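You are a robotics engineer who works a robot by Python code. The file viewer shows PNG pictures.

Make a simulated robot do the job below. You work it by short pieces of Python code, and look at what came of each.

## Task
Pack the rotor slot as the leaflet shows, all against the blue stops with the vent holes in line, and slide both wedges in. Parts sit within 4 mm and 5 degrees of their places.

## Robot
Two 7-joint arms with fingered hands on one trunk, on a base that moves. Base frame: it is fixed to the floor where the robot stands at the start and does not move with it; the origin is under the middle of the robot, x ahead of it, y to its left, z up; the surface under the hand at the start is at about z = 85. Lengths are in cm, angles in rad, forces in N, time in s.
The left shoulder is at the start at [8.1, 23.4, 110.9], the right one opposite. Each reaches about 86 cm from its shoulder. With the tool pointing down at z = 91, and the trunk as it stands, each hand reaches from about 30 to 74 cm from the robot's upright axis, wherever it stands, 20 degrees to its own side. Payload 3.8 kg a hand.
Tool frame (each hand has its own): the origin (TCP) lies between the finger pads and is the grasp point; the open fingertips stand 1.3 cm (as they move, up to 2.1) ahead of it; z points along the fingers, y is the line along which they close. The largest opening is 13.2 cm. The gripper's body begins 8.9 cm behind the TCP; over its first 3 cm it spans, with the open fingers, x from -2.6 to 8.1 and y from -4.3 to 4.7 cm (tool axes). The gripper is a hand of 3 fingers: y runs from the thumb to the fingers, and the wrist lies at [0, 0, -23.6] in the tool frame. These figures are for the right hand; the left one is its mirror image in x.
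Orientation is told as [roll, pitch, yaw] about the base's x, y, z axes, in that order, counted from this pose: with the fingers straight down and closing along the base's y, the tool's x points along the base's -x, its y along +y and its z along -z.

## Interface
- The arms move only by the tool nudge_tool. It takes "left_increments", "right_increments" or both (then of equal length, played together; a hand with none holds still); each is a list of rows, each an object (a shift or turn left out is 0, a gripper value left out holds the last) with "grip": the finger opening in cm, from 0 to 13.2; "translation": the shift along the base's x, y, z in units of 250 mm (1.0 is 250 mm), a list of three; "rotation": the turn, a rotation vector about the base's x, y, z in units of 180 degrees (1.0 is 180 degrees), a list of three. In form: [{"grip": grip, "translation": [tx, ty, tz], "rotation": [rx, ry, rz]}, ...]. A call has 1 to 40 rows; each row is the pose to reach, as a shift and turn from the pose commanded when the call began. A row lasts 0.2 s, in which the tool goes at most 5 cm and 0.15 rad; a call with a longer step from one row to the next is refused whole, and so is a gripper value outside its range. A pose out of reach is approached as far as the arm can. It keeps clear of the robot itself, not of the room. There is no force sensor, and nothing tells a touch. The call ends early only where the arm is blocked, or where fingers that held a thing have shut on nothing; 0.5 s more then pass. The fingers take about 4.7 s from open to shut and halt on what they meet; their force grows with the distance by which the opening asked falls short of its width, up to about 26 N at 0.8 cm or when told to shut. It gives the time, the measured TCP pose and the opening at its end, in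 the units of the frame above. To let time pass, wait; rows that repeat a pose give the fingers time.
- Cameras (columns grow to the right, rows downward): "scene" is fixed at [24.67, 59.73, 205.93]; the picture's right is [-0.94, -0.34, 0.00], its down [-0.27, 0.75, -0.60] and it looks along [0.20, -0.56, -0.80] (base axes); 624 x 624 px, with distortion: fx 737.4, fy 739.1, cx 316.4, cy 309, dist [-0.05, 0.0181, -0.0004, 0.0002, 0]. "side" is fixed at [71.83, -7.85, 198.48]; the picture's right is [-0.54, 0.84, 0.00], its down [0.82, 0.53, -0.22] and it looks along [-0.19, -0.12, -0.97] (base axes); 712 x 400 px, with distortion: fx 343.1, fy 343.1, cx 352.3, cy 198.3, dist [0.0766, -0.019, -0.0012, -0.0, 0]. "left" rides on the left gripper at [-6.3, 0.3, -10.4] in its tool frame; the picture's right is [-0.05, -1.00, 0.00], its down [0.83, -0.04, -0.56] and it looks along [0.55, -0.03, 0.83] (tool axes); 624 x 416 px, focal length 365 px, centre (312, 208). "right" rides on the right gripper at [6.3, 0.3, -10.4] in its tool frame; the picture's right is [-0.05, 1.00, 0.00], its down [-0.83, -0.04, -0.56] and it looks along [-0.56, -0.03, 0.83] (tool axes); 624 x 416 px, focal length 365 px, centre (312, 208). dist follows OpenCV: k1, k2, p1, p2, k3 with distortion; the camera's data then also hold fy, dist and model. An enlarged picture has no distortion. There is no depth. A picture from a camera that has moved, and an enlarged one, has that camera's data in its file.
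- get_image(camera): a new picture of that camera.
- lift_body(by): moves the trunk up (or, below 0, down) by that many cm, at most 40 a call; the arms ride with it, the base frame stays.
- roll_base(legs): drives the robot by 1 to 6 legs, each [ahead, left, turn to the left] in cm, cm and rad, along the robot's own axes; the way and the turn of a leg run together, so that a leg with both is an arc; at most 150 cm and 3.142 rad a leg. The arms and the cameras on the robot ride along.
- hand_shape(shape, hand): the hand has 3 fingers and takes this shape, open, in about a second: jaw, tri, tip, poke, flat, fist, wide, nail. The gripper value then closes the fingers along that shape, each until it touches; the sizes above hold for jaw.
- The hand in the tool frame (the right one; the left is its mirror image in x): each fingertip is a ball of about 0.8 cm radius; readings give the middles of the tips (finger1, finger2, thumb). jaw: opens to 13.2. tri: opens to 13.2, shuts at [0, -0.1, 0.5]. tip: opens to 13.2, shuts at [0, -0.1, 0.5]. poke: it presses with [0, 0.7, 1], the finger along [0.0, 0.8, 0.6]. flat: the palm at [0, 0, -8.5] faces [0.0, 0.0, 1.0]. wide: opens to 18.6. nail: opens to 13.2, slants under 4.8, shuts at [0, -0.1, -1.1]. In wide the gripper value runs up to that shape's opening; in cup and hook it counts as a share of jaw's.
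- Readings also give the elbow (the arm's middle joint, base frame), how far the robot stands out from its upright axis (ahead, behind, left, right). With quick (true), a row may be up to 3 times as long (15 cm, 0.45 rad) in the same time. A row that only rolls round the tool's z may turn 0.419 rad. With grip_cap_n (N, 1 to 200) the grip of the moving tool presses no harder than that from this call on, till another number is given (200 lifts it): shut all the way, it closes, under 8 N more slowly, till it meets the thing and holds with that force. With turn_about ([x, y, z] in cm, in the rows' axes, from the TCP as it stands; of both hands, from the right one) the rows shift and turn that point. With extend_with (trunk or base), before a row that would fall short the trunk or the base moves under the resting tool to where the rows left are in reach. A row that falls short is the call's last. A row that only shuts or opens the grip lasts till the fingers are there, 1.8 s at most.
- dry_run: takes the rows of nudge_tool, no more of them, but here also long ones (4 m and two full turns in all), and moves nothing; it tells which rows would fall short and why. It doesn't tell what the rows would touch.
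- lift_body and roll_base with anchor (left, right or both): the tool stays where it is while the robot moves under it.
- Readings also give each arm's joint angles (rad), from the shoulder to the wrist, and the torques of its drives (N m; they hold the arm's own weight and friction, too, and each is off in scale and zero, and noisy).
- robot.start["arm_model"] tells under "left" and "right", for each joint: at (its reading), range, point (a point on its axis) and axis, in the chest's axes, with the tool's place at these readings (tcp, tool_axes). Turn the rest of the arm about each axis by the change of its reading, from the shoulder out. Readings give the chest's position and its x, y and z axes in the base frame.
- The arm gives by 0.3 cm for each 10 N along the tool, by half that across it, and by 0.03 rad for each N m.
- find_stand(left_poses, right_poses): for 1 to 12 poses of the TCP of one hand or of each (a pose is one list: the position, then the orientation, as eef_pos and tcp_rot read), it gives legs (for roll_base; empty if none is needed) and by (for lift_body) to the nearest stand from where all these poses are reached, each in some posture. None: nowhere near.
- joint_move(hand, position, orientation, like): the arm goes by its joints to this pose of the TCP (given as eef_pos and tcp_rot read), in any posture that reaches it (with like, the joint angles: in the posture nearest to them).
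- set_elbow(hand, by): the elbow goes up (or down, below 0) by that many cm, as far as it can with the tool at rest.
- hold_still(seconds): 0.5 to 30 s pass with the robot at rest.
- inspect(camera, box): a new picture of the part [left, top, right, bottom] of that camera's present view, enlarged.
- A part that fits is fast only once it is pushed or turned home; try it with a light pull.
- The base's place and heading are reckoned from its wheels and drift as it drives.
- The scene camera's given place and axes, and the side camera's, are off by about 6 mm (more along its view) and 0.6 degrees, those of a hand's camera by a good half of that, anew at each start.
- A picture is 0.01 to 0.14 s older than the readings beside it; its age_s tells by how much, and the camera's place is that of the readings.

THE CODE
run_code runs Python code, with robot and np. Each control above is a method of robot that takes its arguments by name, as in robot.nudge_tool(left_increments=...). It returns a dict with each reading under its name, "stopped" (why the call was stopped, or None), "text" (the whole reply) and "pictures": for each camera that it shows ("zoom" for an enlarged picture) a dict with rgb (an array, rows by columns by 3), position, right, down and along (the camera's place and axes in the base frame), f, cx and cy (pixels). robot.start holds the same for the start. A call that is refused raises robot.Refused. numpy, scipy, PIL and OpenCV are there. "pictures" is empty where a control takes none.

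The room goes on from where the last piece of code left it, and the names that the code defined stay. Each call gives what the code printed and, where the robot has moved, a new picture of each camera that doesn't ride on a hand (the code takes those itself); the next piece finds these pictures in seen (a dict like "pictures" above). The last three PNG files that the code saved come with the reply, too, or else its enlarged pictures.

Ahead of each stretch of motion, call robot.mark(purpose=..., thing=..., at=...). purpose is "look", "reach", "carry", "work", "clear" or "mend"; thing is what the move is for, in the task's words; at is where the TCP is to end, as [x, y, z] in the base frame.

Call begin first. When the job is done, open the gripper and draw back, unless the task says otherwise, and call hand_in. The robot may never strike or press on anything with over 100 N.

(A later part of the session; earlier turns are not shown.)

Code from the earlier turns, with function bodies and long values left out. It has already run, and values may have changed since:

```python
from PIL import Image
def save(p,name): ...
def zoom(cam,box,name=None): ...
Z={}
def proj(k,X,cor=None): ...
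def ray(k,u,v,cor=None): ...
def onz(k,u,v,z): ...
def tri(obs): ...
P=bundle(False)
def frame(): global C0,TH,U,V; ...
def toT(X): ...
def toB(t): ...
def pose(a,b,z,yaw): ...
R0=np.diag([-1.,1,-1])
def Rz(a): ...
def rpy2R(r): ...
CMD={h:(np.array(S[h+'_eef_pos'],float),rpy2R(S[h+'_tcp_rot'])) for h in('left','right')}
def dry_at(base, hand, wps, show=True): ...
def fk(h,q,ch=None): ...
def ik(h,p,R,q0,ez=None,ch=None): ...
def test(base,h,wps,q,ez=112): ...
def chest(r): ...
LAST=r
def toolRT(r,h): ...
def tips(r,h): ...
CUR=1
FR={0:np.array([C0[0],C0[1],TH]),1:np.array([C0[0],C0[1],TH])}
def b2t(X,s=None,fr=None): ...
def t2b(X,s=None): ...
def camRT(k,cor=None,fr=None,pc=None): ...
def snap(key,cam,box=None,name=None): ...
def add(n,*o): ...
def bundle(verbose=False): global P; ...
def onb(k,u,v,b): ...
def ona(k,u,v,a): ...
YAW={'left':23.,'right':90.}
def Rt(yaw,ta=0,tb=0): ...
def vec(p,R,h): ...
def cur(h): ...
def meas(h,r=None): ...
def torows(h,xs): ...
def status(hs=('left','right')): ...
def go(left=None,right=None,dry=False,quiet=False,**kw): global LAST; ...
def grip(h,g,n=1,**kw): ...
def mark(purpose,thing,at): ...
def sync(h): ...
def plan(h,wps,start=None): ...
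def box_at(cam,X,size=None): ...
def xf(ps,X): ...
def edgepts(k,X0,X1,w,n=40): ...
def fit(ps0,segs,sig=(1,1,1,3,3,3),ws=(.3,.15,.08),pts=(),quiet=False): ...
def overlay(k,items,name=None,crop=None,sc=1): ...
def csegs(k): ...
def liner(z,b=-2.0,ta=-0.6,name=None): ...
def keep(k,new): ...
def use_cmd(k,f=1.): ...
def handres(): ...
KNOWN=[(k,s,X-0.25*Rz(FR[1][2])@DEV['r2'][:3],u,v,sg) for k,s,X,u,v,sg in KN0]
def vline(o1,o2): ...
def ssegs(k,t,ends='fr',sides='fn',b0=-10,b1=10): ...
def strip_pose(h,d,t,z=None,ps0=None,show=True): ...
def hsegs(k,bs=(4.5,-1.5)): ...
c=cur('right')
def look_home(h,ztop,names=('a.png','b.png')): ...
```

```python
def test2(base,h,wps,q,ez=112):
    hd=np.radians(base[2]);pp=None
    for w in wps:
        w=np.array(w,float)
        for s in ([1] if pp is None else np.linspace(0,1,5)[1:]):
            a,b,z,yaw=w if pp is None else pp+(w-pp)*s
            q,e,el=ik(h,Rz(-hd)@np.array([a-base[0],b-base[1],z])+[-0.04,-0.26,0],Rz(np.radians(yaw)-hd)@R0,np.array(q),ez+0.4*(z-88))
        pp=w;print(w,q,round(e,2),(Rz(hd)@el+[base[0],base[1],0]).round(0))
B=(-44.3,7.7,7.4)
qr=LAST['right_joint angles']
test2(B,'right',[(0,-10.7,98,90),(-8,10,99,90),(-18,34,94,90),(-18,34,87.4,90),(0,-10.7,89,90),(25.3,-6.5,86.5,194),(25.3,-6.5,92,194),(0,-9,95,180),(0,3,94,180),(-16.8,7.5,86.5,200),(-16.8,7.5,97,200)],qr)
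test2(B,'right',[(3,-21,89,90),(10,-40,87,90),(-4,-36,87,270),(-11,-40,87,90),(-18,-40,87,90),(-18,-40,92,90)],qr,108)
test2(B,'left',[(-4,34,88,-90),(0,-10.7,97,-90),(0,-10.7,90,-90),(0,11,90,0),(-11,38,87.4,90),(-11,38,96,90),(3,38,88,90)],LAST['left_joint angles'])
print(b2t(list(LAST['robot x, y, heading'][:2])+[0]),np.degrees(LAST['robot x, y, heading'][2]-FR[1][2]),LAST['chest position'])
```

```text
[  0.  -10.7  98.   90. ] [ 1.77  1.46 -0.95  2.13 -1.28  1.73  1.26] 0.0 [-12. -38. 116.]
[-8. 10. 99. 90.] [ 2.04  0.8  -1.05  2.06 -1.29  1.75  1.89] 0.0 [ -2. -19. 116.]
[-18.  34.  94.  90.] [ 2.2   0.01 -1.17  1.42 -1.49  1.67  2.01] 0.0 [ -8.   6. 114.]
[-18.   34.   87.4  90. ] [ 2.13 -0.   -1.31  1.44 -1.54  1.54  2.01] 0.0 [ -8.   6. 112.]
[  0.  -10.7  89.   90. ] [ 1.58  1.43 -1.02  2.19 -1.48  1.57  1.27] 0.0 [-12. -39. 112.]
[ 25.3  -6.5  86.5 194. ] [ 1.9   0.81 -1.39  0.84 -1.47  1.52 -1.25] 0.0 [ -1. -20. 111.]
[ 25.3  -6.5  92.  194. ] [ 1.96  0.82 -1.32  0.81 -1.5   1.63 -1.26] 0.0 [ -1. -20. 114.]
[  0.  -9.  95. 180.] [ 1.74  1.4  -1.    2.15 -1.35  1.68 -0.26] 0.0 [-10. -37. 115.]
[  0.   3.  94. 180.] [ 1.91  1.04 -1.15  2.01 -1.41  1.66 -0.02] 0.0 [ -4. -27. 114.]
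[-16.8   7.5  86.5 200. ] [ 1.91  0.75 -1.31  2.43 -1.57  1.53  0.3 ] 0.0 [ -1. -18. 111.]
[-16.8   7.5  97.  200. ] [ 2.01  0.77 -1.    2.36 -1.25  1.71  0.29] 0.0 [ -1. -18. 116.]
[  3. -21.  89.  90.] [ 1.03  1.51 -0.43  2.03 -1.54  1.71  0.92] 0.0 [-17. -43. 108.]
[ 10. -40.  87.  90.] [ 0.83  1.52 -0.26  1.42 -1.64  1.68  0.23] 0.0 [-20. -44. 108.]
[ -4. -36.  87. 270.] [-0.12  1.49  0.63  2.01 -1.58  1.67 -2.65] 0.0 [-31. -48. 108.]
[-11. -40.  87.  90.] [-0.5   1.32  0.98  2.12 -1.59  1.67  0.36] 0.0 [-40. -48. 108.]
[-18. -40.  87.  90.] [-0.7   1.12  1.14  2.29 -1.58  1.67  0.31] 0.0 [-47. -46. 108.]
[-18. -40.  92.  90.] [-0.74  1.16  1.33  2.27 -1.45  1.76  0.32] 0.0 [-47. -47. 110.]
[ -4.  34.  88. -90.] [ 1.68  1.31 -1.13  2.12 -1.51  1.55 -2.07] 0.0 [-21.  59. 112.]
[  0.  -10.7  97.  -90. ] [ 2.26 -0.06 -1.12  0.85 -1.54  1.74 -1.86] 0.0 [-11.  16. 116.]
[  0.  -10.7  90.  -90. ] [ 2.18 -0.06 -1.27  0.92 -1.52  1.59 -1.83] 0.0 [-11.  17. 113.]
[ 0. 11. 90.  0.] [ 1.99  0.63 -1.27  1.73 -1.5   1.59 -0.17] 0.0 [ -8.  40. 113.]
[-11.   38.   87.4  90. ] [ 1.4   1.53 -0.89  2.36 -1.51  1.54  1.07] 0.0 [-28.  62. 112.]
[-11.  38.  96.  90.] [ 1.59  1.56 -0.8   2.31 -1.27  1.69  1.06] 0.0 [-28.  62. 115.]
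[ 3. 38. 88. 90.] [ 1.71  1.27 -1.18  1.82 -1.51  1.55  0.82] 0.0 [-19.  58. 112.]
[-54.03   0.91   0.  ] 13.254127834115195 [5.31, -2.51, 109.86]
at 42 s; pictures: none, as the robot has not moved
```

```python
mark('clear','first yellow strip',[0,-14.5,99])
go(right=[dict(b=-14.6,z=89.5,v=8,r=.6),dict(a=0,z=99,v=14)],quiet=True)
def step_to(BT,anchor=None):
    global LAST,CUR
    x0,y0,h0=LAST['robot x, y, heading']
    tgt=(Rz(-h0)@(t2b([BT[0],BT[1],0])-[x0,y0,0]))[:2]; turn=FR[CUR][2]+np.radians(BT[2])-h0
    M=np.array([[np.sin(turn),-(1-np.cos(turn))],[1-np.cos(turn),np.sin(turn)]])/turn; leg=np.linalg.solve(M,tgt); print(leg,turn)
    LAST=robot.roll_base(legs=[[float(leg[0]),float(leg[1]),float(turn)]],**({'anchor':anchor} if anchor else {})); print(LAST['stopped'],LAST['robot x, y, heading'])
    FR[CUR+1]=FR[CUR].copy();CUR+=1
    for h in('left','right'):
        R,t=toolRT(LAST,h)
        if h!=anchor and anchor!='both': CMD[h]=(t,Rz(LAST['robot x, y, heading'][2]-h0)@CMD[h][1])
        sync(h);YAW[h]=cur(h)[3]
    status();print(b2t(list(LAST['robot x, y, heading'][:2])+[0]))
mark('reach','first copper strip',[-18,34,87.4])
step_to((-44.5,9.0,6.5),'right')
snap('r8','right',name='a.png');snap('l4','left',name='b.png');snap('s_h2','scene',box_at('scene',meas('right')[:3]+[0,0,3]),'c.png');L8=LAST
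```

```text
["right joints allow a turn about the tool's z of: [1.92, -4.014]"]
[10.78  6.34] -0.11788176880590354
None [14.25, 1.9, -0.284]
left sync [[0.101, -0.103, -0.041], [0.139, -0.061, -0.061], [0.101, -0.062, -0.061]]
right sync [[0.17, 0.145, 0.114], [0.176, 0.169, 0.174], [0.229, 0.081, 0.124]]
left cmd [ -5.02  35.84  93.99 -96.85  -0.     0.     5.3 ] meas-cmd [-0.13  0.02  0.06  0.33 -0.15  0.19] w 5.19 
  tips [[-1.9, 34.33, 93.42], [-1.66, 36.66, 93.44], [-8.62, 36.28, 93.66]] elbow [-22.  60. 115.]
right cmd [  0.14 -14.41  99.13  90.    -0.     0.     4.9 ] meas-cmd [-0.03  0.03 -0.02 -0.14  0.    0.06] w 4.92 
  tips [[-3.08, -15.55, 98.61], [-3.06, -13.16, 98.55], [3.47, -14.34, 98.7]] elbow [-15. -39. 116.]
[-44.3    9.02   0.  ]
at 47 s; pictures: scene, side, a.png, b.png, c.png
```

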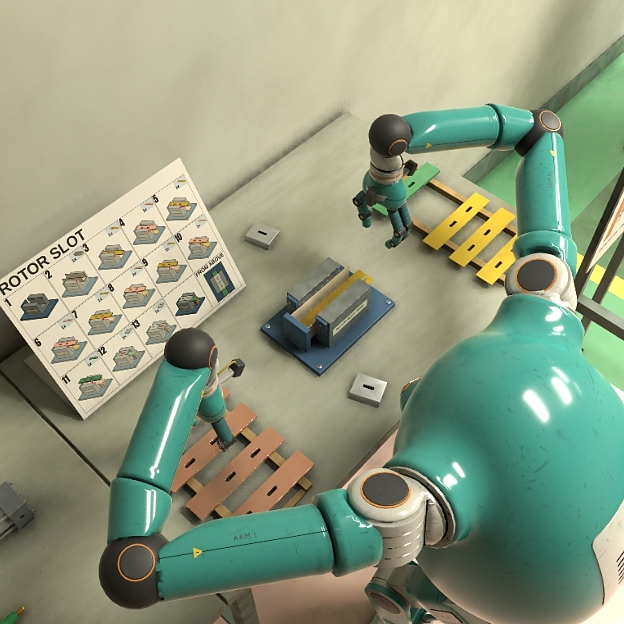

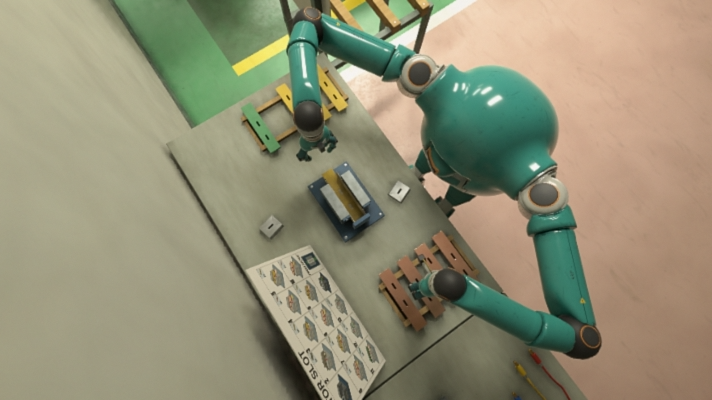

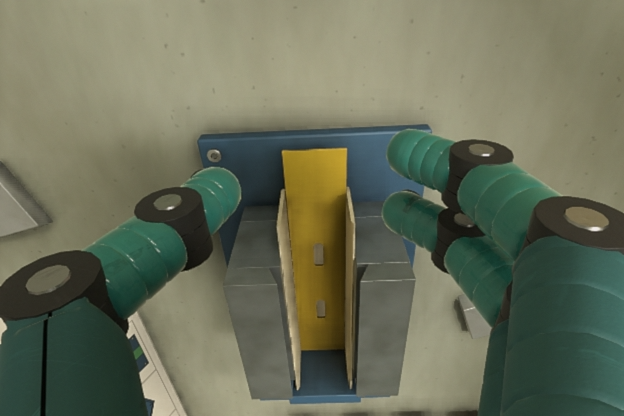

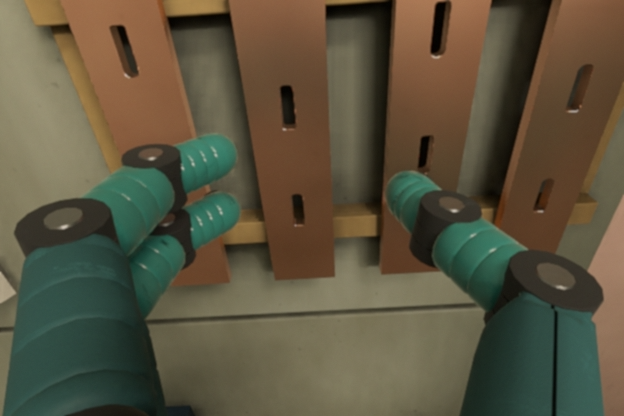

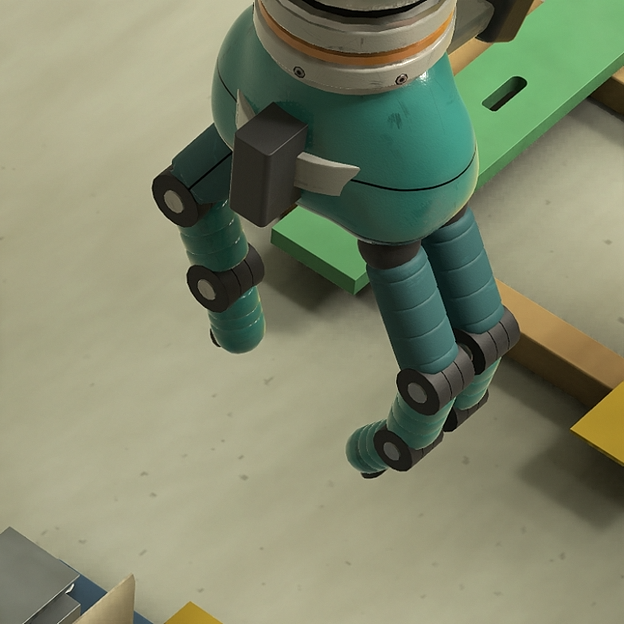

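```python
for n,uv in {'scrB':(214,156),'cFO-':(224,285),'cNO-':(416,277.5),'cFO+':(250.5,399.5),'cNO+':(400,396.5)}.items(): add(n,('r8',*uv))
for n,uv in {'c4h-':(124,51),'c3h-':(288,107.5),'c3h+':(298,209.5),'c2h-':(440,29),'c2h+':(425.5,154),'c1h-':(580.5,88.5),'c1h+':(543.5,196)}.items(): add(n,('l4',*uv))
tp=tips(L8,'right');KNOWN+=[('s_h2',2,tp[2],241,328,2.5),('s_h2',2,tp[1],371,448,2.5)]
bundle();status();ZT=P['cFO-'][2]
print([ (n,P[n]) for n in('c1h-','c1h+','c2h-','c2h+','c3h-','c3h+','c4h-','c4h+','cFO-')])
RW=[dict(a=-8,b=10,z=99,r=8),dict(a=-18.05,b=33.5,z=92)]
LW=[dict(a=6,b=50,z=98,yaw=-60,g=7.4)]
go(left=LW,right=RW+[dict(b=34.2,z=87.4)],dry=True)
```

```text
w1h [-16.73   7.51  86.36] [('l1', 0.1)]
linNT+ [13.21 -1.91 89.15] [('lin', 0.13)]
cFO- [ 5.47 -5.99 94.38] [('r8', 0.11)]
cFO+ [ 5.51  6.   94.36] [('fix', 0.11), ('r8', 0.11)]
cNO- [-5.5  -6.   94.37] [('r8', 0.12)]
cNO+ [-5.5   6.   94.38] [('r8', 0.13)]
known [('s_h', [2.1, 1.0]), ('s_h', [1.4, 1.5]), ('s_h', [-1.3, -1.6]), ('d_h', [4.3, 2.0]), ('d_h', [0.8, -1.0]), ('r2', [4.6, -1.4]), ('r2', [5.0, 2.6]), ('r2', [0.4, 2.5]), ('s_h2', [-4.8, 0.1]), ('s_h2', [-4.0, 3.5])]
side [ 0.3  -0.21  0.04] [ 0.19 -0.19 -0.22]
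scene [-0.19  0.14  0.74] [0.02 0.33 0.28]
left [-0.09 -0.09 -0.48] [ 0.09  0.39 -0.13]
right [-0.09 -0.03  0.11] [ 0.14  0.34 -0.4 ]
0 [ 51.51 -23.61] -22.95
1 [ 51.66 -23.53] -22.69
2 [ 51.87 -23.34] -22.62
left cmd [ -5.11  35.58  93.99 -96.94  -0.     0.     5.3 ] meas-cmd [-0.13  0.02  0.06  0.33 -0.15  0.19] w 5.19 
  tips [[-2.0, 34.07, 93.42], [-1.75, 36.4, 93.44], [-8.72, 36.03, 93.66]] elbow [-22.  60. 115.]
right cmd [ -0.03 -14.67  99.13  89.91  -0.     0.     4.9 ] meas-cmd [-0.03  0.03 -0.02 -0.14  0.    0.06] w 4.92 
  tips [[-3.25, -15.81, 98.61], [-3.23, -13.42, 98.55], [3.29, -14.61, 98.7]] elbow [-16. -39. 116.]
[('c1h-', array([-18.01,  34.43,  87.27])), ('c1h+', array([-18.  ,  40.46,  87.27])), ('c2h-', array([-11.  ,  31.45,  87.27])), ('c2h+', array([-11.03,  37.43,  87.27])), ('c3h-', array([-4.05, 34.5 , 87.28])), ('c3h+', array([-4.06, 40.47, 87.27])), ('c4h-', array([ 2.94, 31.48, 87.28])), ('c4h+', array([ 2.94, 37.47, 87.27])), ('cFO-', array([ 5.47, -5.99, 94.38]))]
18 rows: ['every row is in reach']
at 47 s; pictures: scene, side
```

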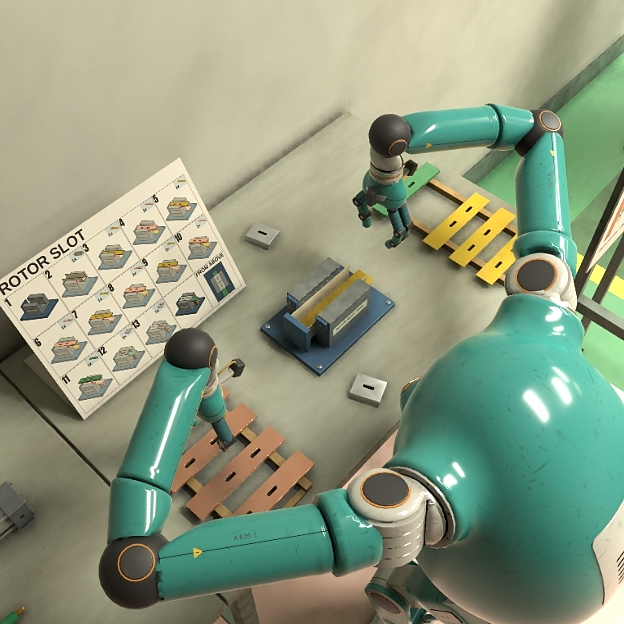

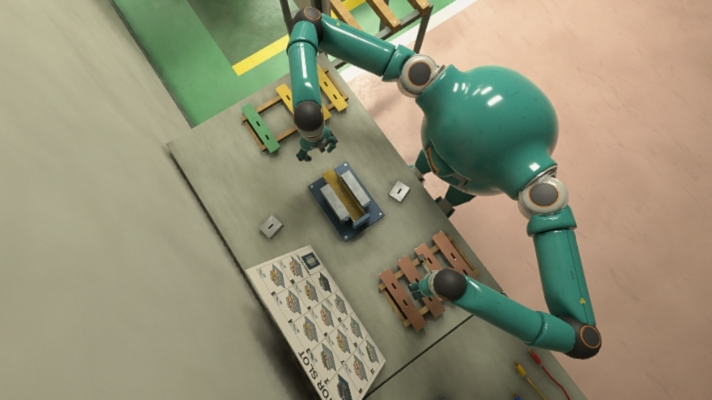

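```python
mark('reach','first copper strip',[-18,34.4,87.3])
go(left=[dict(a=3,b=44,z=97,yaw=-60,g=7.4)],right=[dict(a=-8,b=10,z=98.5,r=8),dict(a=-18.03,b=34.3,z=91,yaw=90)])
def rack_check(h,a,b,z,t,flip=False,name='a.png'):
    snap('hc',h);sg=ssegs('hc',t,'f')+hsegs('hc');ps0=np.array([a,b,z,180*flip,0,0.]);ps=fit(ps0,sg,sig=(1,1,.001,2,.001,.001),ws=(.4,.2,.1),quiet=True)
    print('seen - known',(ps-ps0)[:4])
    if name: overlay('hc',[(ps,sg)],name)
    return ps-ps0
e=rack_check('right',-18.0,35.95,87.28,.8);T0=np.array(LAST['right_joint torques']);print(T0)
```

```text
["left joints allow a turn about the tool's z of: [1.047, -4.887]", "right joints allow a turn about the tool's z of: [1.047, -4.887]"]
left cmd [  3.   44.   97.  -60.   -0.    0.    7.4] meas-cmd [ 0.    0.01 -0.03  0.05 -0.16  0.04] w 7.45 
  tips [[7.41, 45.2, 96.38], [6.27, 47.21, 96.45], [-0.99, 41.67, 96.57]] elbow [-21.  60. 115.]
right cmd [-18.03  34.3   91.    90.    -0.     0.     4.9 ] meas-cmd [ 0.07  0.04  0.03 -0.23 -0.11  0.06] w 4.92 
  tips [[-21.15, 33.18, 90.54], [-21.13, 35.57, 90.47], [-14.6, 34.37, 90.62]] elbow [ -8.   6. 114.]
seen - known [-0.14 -0.16 -0.   -0.08]
[10.98  4.83  6.64 -1.21 -0.16 -0.07 -0.03]
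at 51 s; pictures: scene, side, a.png
```

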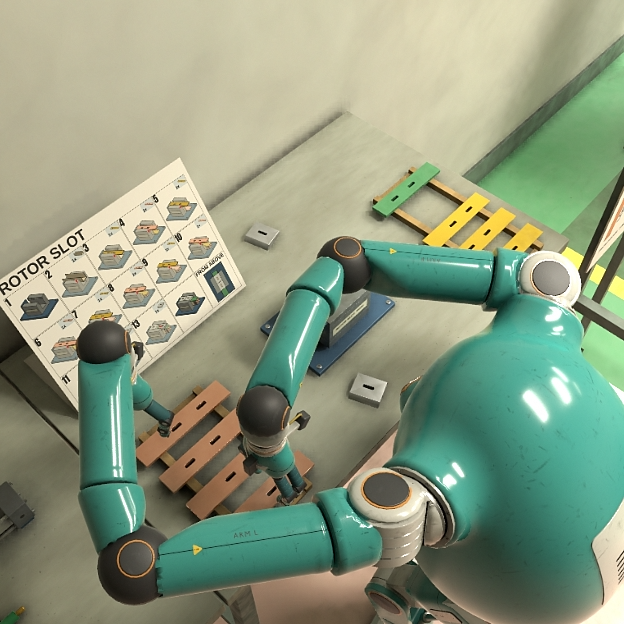

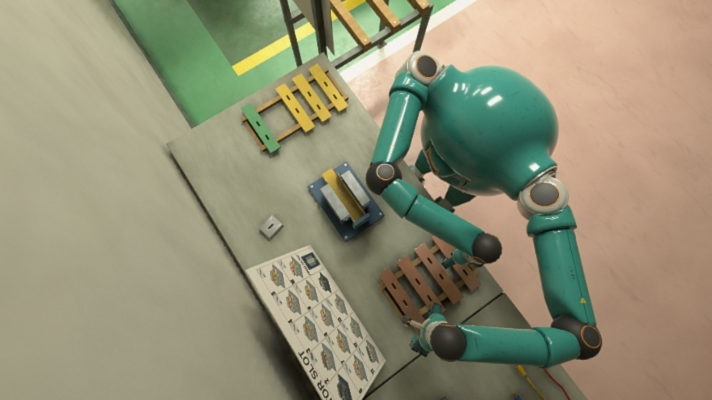

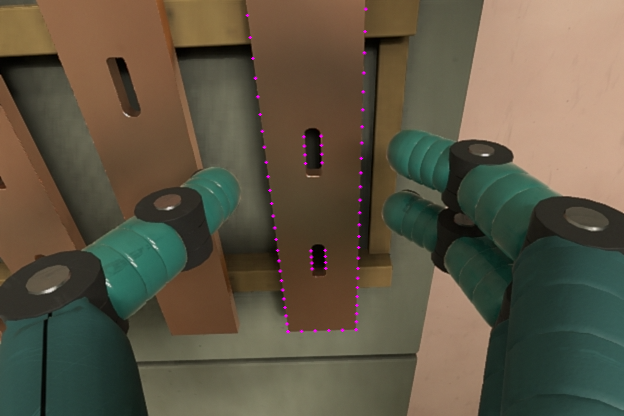

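```python
go(right=[dict(a=-18.14,b=34.3,yaw=90.1,z=87.25,v=5)],quiet=True)
grip('right',2.6,grip_cap_n=200);T0=np.array(LAST['right_joint torques'])
assert 3.3<LAST['right_gripper_width']<4.1
mark('carry','first copper strip',[0,-10.8,89.4])
go(right=[dict(z=89.5,v=3)]);T1=np.array(LAST['right_joint torques']);print(T0,T1)
def inhand(h,d,t,flip=False,name='a.png'):
    m=meas(h);yw=m[3]-(90 if h=='right' else -90);u=Rz(np.radians(yw))@[0,1,0]
    snap('hc',h);sh=ssegs('hc',t,'f')+hsegs('hc');best=None
    ph=fit([m[0]+d*u[0],m[1]+d*u[1],m[2]-0.45+t/2,yw,0,0],sh,sig=(1,2,2,4,6,1),ws=(.7,.3,.1),quiet=True)
    print('in hand',ph,'rel',ph[:3]-m[:3])
    if name: overlay('hc',[(ph,sh)],name)
    return ph
ph=inhand('right',1.5,.8)
def load(h,dT):
    p,R,pts,ax=fk(h,LAST[h+'_joint angles'],chest(LAST));J=np.array([np.cross(a,(p-q)/100)[2] for a,q in zip(ax,pts)]);return J@dT/(J@J)/9.81
print('kg',load('right',T1-T0))
```

```text
["right joints allow a turn about the tool's z of: [1.047, -4.887]"]
["right joints allow a turn about the tool's z of: [1.047, -4.887]"]
right cmd [-18.14  34.3   87.25  90.1   -0.     0.     2.6 ] meas-cmd [-0.    0.    0.03 -0.33  0.    0.06] w 3.73 
  tips [[-20.72, 33.14, 86.8], [-20.66, 35.5, 86.84], [-15.5, 34.28, 86.94]] elbow [ -8.   6. 112.]
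["right joints allow a turn about the tool's z of: [1.047, -4.887]"]
right cmd [-18.14  34.3   89.5   90.1   -0.     0.     2.6 ] meas-cmd [ 0.11  0.01  0.03 -0.33 -0.17  0.  ] w 3.72 
  tips [[-20.61, 33.14, 89.05], [-20.51, 35.52, 89.08], [-15.39, 34.28, 89.19]] elbow [ -8.   6. 113.]
[10.58  3.83  6.96 -1.38 -0.09 -0.04 -0.16] [12.75  5.2   8.59 -1.77 -0.08  0.03 -0.16]
in hand [-18.13  37.19  89.12  -0.37  -7.46  -0.03] rel [-0.1   2.89 -0.41]
kg 0.6781875815600548
at 55 s; pictures: scene, side, a.png
```

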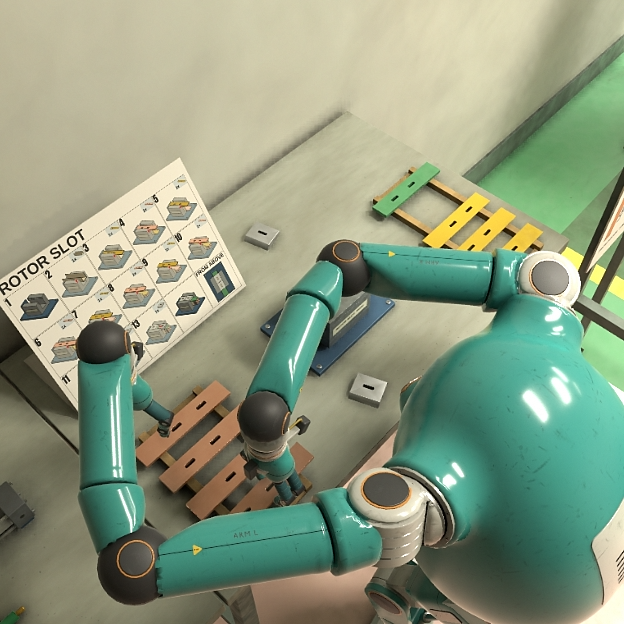

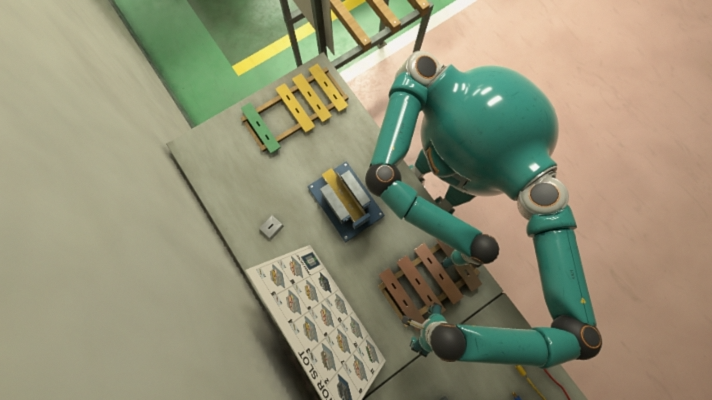

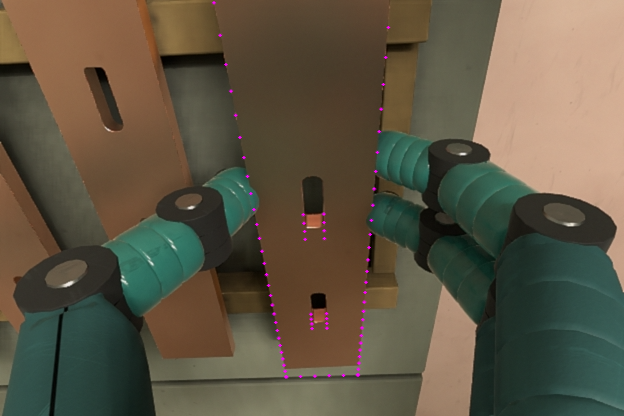

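```python
def inhand(h,d,t,name='a.png',pitches=(-1,-4,-7,-10),new=True):
    m=meas(h);yw=m[3]-(90 if h=='right' else -90);u=Rz(np.radians(yw))@[0,1,0]
    if new: snap('hc',h)
    sh=ssegs('hc',t,'f')+hsegs('hc')+[('hc',(-.12,b-.9,0),(.12,b-.9,0)) for b in(4.5,-1.5)];best=None
    for pt in pitches:
        ph=fit([m[0]+d*u[0],m[1]+d*u[1],m[2]-0.45+t/2,yw,pt+m[4],0],sh,sig=(1,.25,1,4,6,1),ws=(.35,.2,.1),quiet=True)
        sc=0
        for k,A,Bq in sh:
            e=edgepts(k,xf(ph,A),xf(ph,Bq),.08);sc+=(np.abs(((proj(k,xf(ph,np.array(A)+(np.array(Bq)-np.array(A))*e[:,:1]))-e[:,1:3])*e[:,3:5]).sum(1))<.8).sum()
        if best is None or sc>best[0]: best=(sc,ph)
    ph=best[1];print('in hand',ph,'rel',ph[:3]-m[:3],'score',best[0])
    if name: overlay('hc',[(ph,sh)],name)
    return ph
ph=inhand('right',1.5,.8,new=False,name=None);ph=inhand('right',1.5,.8)
snap('s4','scene',box_at('scene',[-18,33,89]),'b.png');snap('d5','side',box_at('side',[-18,36,89]),'c.png')
```

```text
in hand [-18.15  35.97  89.23  -0.31  -6.58  -1.25] rel [-0.12  1.66 -0.3 ] score 289
in hand [-18.15  35.96  89.23  -0.29  -6.6   -1.25] rel [-0.12  1.66 -0.3 ] score 286
at 55 s; pictures: a.png, b.png, c.png
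```

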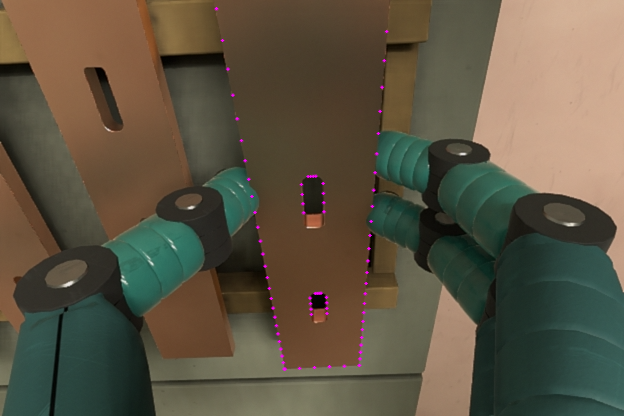

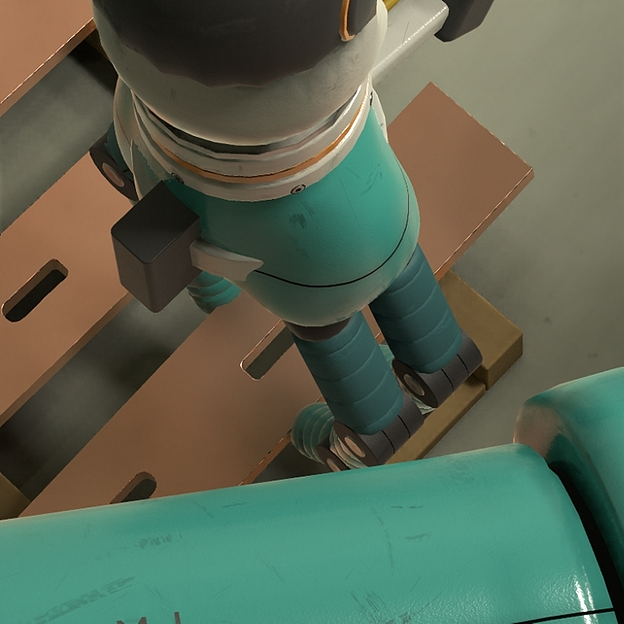

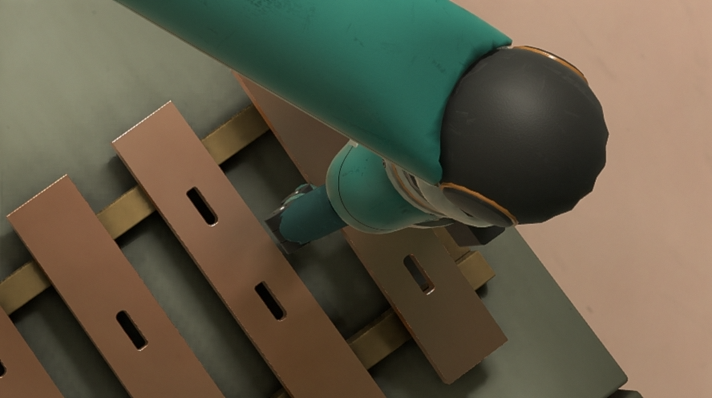

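```python
t0=LAST['time_s'];go(right=[dict(z=91,v=2)],quiet=True);print(LAST['time_s']-t0);ph=inhand('right',1.6,.8,name=None);status(['right'])
```

```text
["right joints allow a turn about the tool's z of: [1.047, -4.887]"]
1.3999999999999986
in hand [-17.99  36.08  90.67  -0.21  -6.45  -0.98] rel [ 0.12  1.69 -0.22] score 253
right cmd [-18.14  34.3   91.    90.1   -0.     0.     2.6 ] meas-cmd [ 0.03  0.08 -0.11 -0.33 -0.17  0.  ] w 3.72 
  tips [[-20.68, 33.21, 90.41], [-20.58, 35.6, 90.44], [-15.47, 34.36, 90.55]] elbow [ -9.   6. 114.]
at 57 s; pictures: scene, side
```

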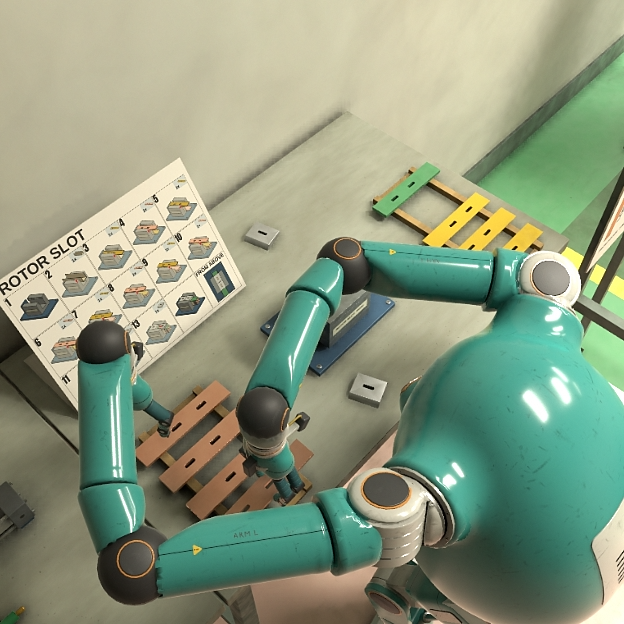

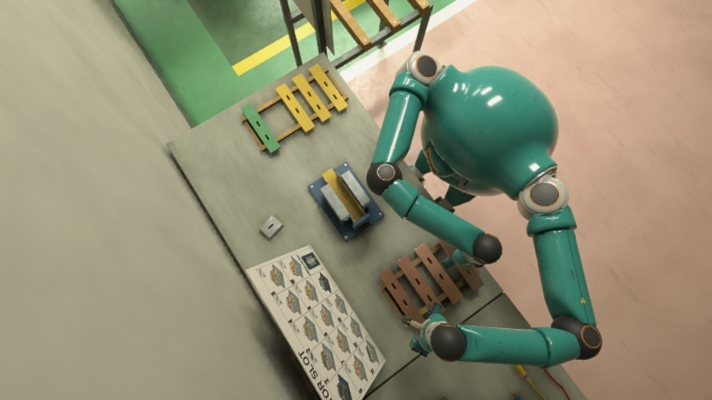

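```python
XR=plan('right',[dict(a=-16,b=30,z=97.5,v=8,r=4),dict(a=-7,b=8,ta=3,v=12,r=8),dict(a=0,b=-10.9,z=96.5,ta=5.5,v=11)])
XL=[cur('left')]*12+plan('left',[dict(a=0,b=10.35,z=97.5,yaw=0,g=4.9,v=15)])
assert go(left=XL,right=XR,dry=True)
go(left=XL,right=XR)
def strip_pose(h,d,t,show=True,pitches=(-1,)):
    ph=inhand(h,d,t,name='c.png' if show else None,pitches=pitches)
    snap('s4','scene',box_at('scene',[0,ph[1]+2,ph[2]]));snap('d5','side',box_at('side',[0,ph[1]+2,ph[2]],1.1))
    sg=ssegs('s4',t,'fr','fn')+ssegs('d5',t,'f','n' if t>.3 else 'fn',b0=-d)+hsegs('s4')+hsegs('d5')
    ps=fit(ph,sg,sig=(1,1,.5,3,1.,.4),ws=(.25,.12,.07),quiet=True);print('fixed',ps)
    if show:
        for k,n in(('s4','a.png'),('d5','b.png')): overlay(k,[(ps,ssegs(k,t)+hsegs(k))],n)
    return ps,ph
ps,ph=strip_pose('right',1.65,.8,pitches=(-5,-7,-9))
```

```text
27 rows: ['every row is in reach']
["left joints allow a turn about the tool's z of: [2.793, -3.84]", "right joints allow a turn about the tool's z of: [1.745, -4.189]"]
left cmd [ 0.   10.35 97.5   0.   -0.    0.    4.9 ] meas-cmd [ 0.04 -0.02  0.14  0.16 -0.29 -0.52] w 4.86 
  tips [[1.19, 13.49, 97.11], [-1.19, 13.58, 97.16], [0.07, 6.9, 97.26]] elbow [ -8.  39. 117.]
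right cmd [  0.  -10.9  96.5  90.1   5.5   0.    2.6] meas-cmd [-0.09  0.   -0.04 -0.22 -0.29  0.22] w 3.68 
  tips [[-2.66, -12.03, 95.88], [-2.57, -9.65, 96.13], [2.55, -10.88, 96.11]] elbow [-14. -39. 115.]
in hand [-0.1  -9.34 96.37 -0.13 -2.52 -0.68] rel [-0.01  1.56 -0.09] score 286
fixed [ 0.05 -9.18 96.35  0.09 -2.54 -1.19]
at 63 s; pictures: scene, side, c.png, a.png, b.png
```

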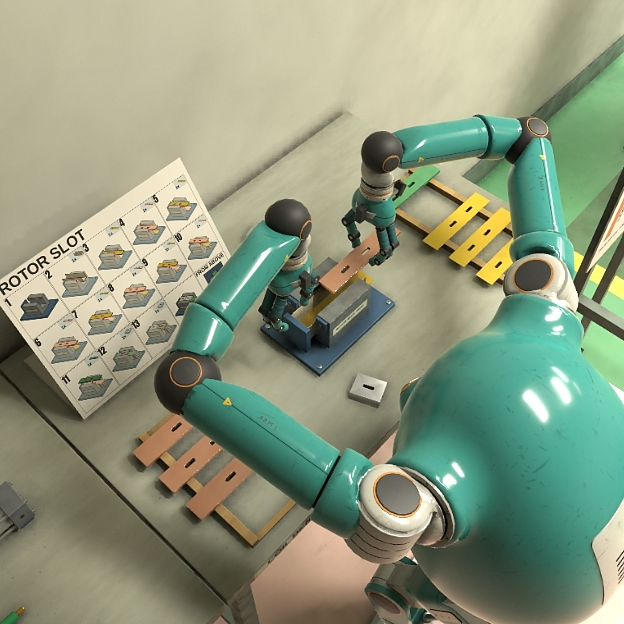

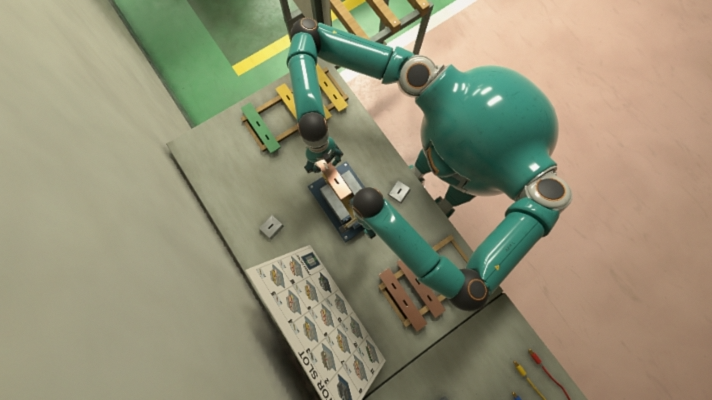

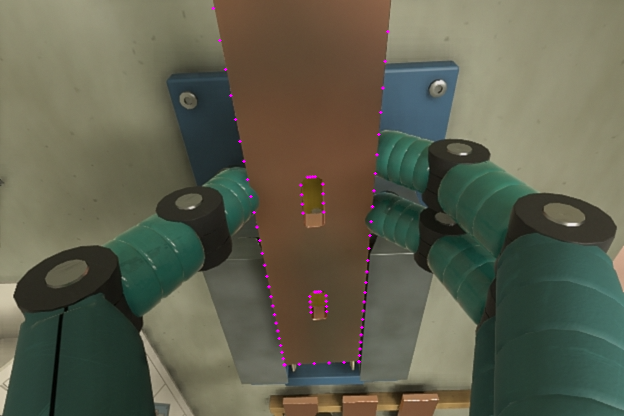

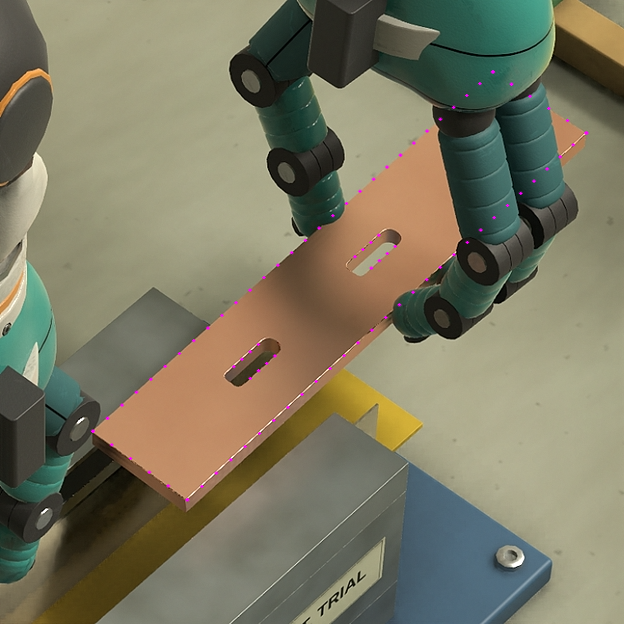

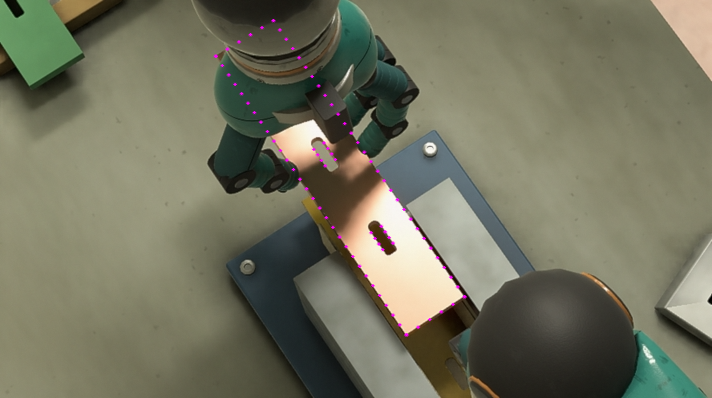

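```python
c=cur('right')
go(left=[dict(z=91,v=6),dict(z=89.58,v=2.5)],right=[dict(a=c[0]-0.03,ta=6.8,z=c[2]-2,v=4),dict(z=c[2]-7.0,v=3)])
ph=inhand('right',1.6,.8,name='a.png',pitches=(-4,-6,-8));snap('hl','left',name='b.png');snap('s4','scene',box_at('scene',[0,-6,90]),'c.png')
```

```text
["left joints allow a turn about the tool's z of: [2.793, -3.142]", "right joints allow a turn about the tool's z of: [1.745, -4.189]"]
left cmd [ 0.   10.35 89.58  0.   -0.    0.    4.9 ] meas-cmd [ 0.03  0.08  0.38  0.15 -0.86 -0.58] w 4.84 
  tips [[1.19, 13.58, 89.4], [-1.2, 13.67, 89.45], [0.05, 7.07, 89.63]] elbow [ -8.  40. 112.]
right cmd [ -0.03 -10.9   89.5   90.1    6.8    0.     2.6 ] meas-cmd [-0.11 -0.04  0.03 -0.16 -0.21  0.11] w 3.68 
  tips [[-2.71, -12.06, 88.92], [-2.62, -9.68, 89.23], [2.5, -10.91, 89.19]] elbow [-15. -39. 112.]
in hand [-0.05 -9.19 89.41 -0.15 -0.51 -1.25] rel [ 0.09  1.75 -0.12] score 302
at 66 s; pictures: scene, side, a.png, b.png, c.png
```

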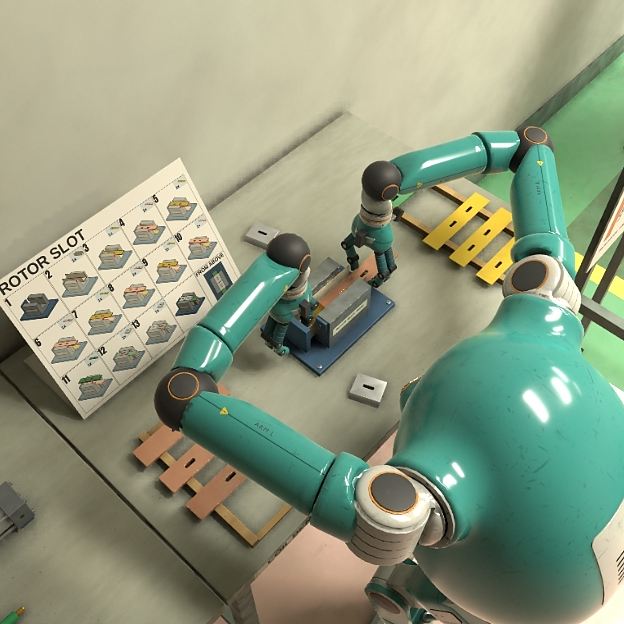

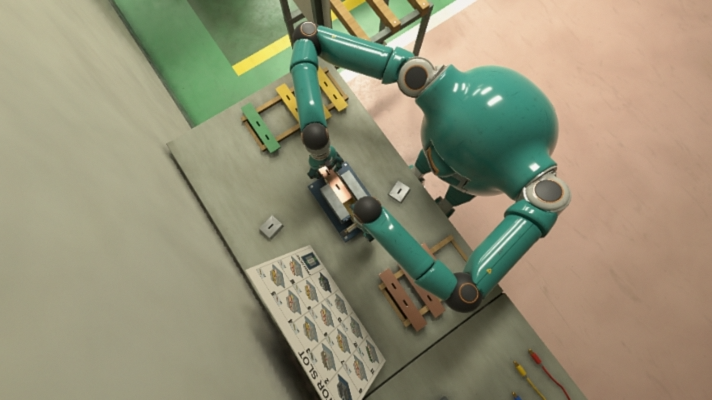

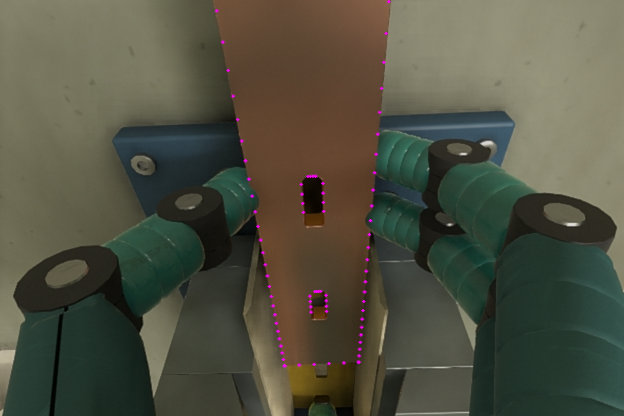

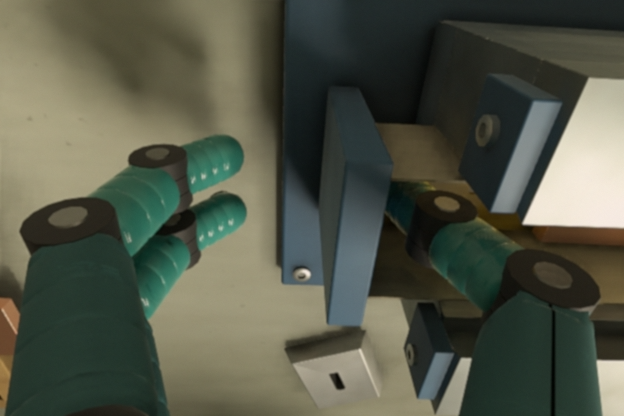

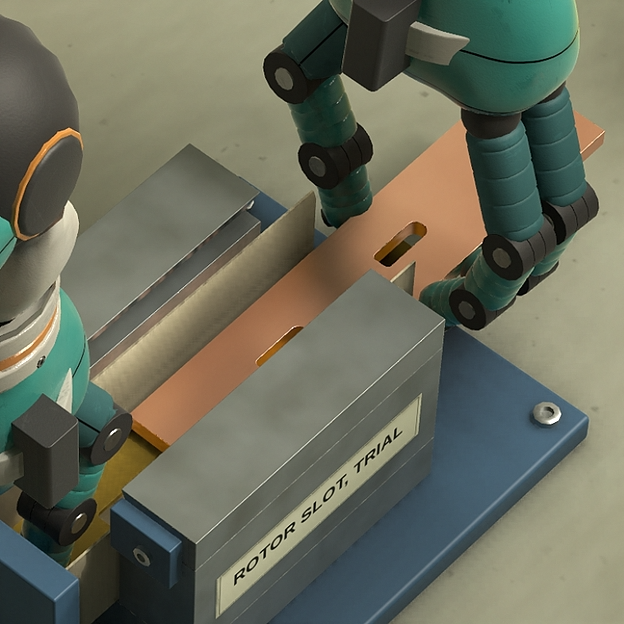

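```python
grip('right',4.9,quiet=True)
mark('work','first copper strip',[3.1,-13.5,89.35])
go(right=[dict(b=-22.2,ta=0,yaw=90,z=89.35,v=10,r=0.5),dict(a=3.15,v=8,r=0.5),dict(b=-16.8,v=4)])
snap('hc','right',name='a.png');snap('s4','scene',box_at('scene',[0,-6,90]),'b.png')
```

```text
["right joints allow a turn about the tool's z of: [1.745, -4.189]"]
["right joints allow a turn about the tool's z of: [1.92, -4.014]"]
right cmd [  3.15 -16.8   89.35  90.    -0.     0.     4.9 ] meas-cmd [ 0.15 -0.02 -0.04  0.06 -0.    0.06] w 4.85 
  tips [[0.16, -18.07, 88.79], [0.1, -15.57, 88.7], [6.73, -16.82, 88.97]] elbow [-16. -40. 112.]
at 71 s; pictures: scene, side, a.png, b.png
```

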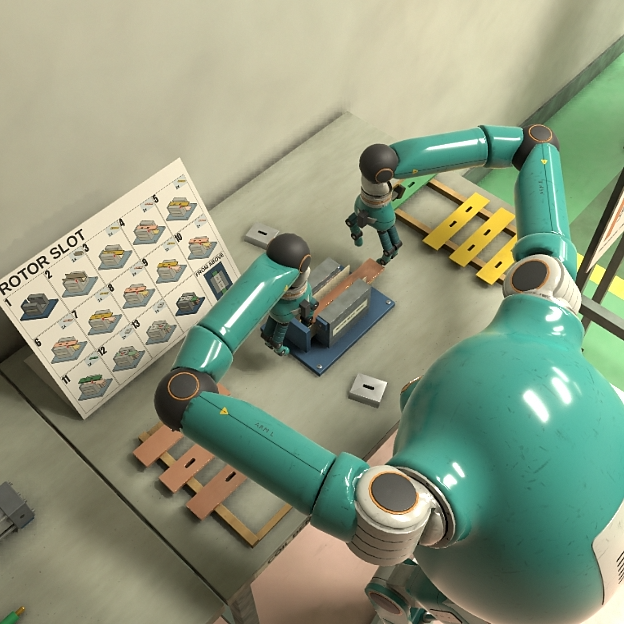

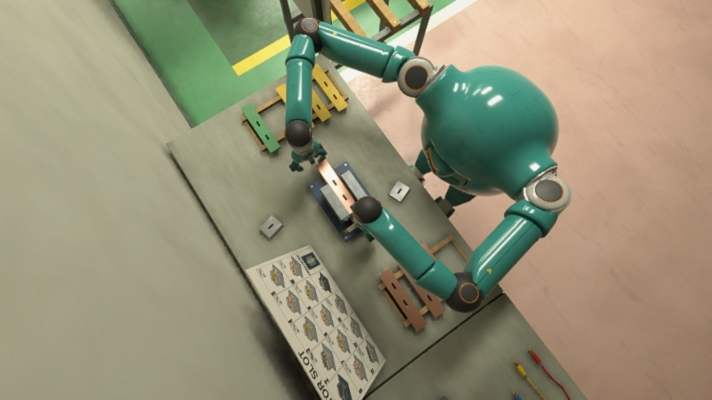

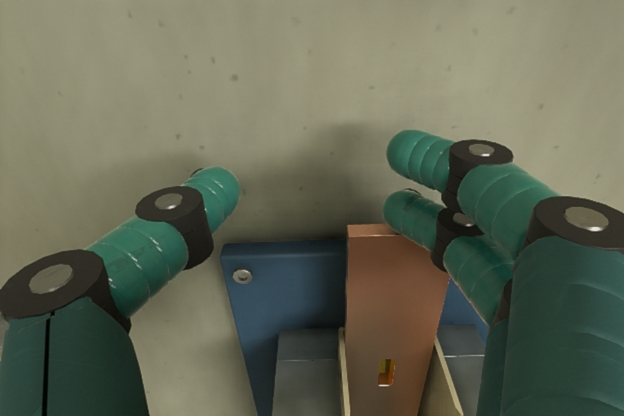

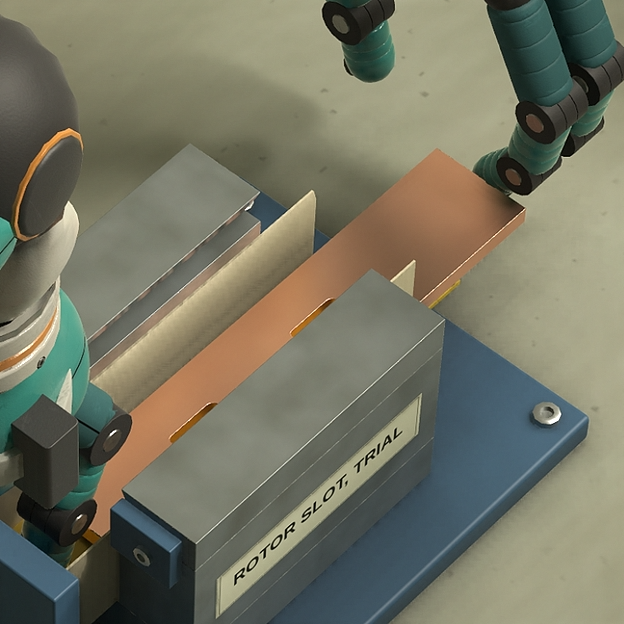

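```python
print(onz('s4',437,148,89.27),onz('s4',525,209,89.27))
assert onz('s4',437,148,89.27)[1]>-15.5
XL=plan('left',[dict(z=98,v=10,r=2),dict(a=-2,b=22,z=97,yaw=-50,r=5),dict(a=-4.05,b=34.3,z=91,yaw=-90)])
XR=[cur('right')]*4+plan('right',[dict(b=-14.3,v=4),dict(b=-13.4,v=2)])
go(left=XL,right=XR)
def look_home(h,ztop,names=('a.png',None)):
    snap('d5','side',box_at('side',[0,0,90]));snap('s4','scene',box_at('scene',[0,-3,91]))
    sg=[('d5',(-.12,b-.9,0),(.12,b-.9,0)) for b in(4.5,-1.5)]+hsegs('d5')+ssegs('d5',0,'r','')+ssegs('s4',0,'r','')
    ps=fit([0,-1.5,ztop,0,0,0],sg,sig=(1,2,.001,1,.001,.001),ws=(.4,.2,.1),quiet=True);print('home',ps)
    overlay('s4',[(ps,ssegs('s4',0,'r',''))],names[0])
    if names[1]: save(Z['d5'],names[1])
    return ps
look_home('right',89.27,('a.png','b.png'));e=rack_check('left',-4.05,35.98,87.28,.8,name='c.png')
```

```text
[  1.93 -14.91  89.27] [ -2.04 -14.83  89.27]
["left joints allow a turn about the tool's z of: [0.873, -5.061]", "right joints allow a turn about the tool's z of: [1.92, -4.014]"]
left cmd [ -4.05  34.3   91.   -90.    -0.     0.     4.9 ] meas-cmd [-0.03  0.11  0.06  0.2  -0.23 -0.  ] w 4.84 
  tips [[-0.92, 33.26, 90.54], [-0.84, 35.64, 90.61], [-7.52, 34.44, 90.59]] elbow [-20.  59. 112.]
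right cmd [  3.15 -13.4   89.35  90.    -0.     0.     4.9 ] meas-cmd [-0.02  0.03  0.04 -0.12  0.06  0.11] w 4.87 
  tips [[-0.01, -14.61, 88.88], [-0.21, -12.19, 88.8], [6.56, -13.38, 89.04]] elbow [-13. -38. 111.]
home [ 0.05 -1.69 89.27 -0.21  0.    0.  ]
seen - known [ 0.04  0.1  -0.    0.26]
at 75 s; pictures: scene, side, a.png, b.png, c.png
```

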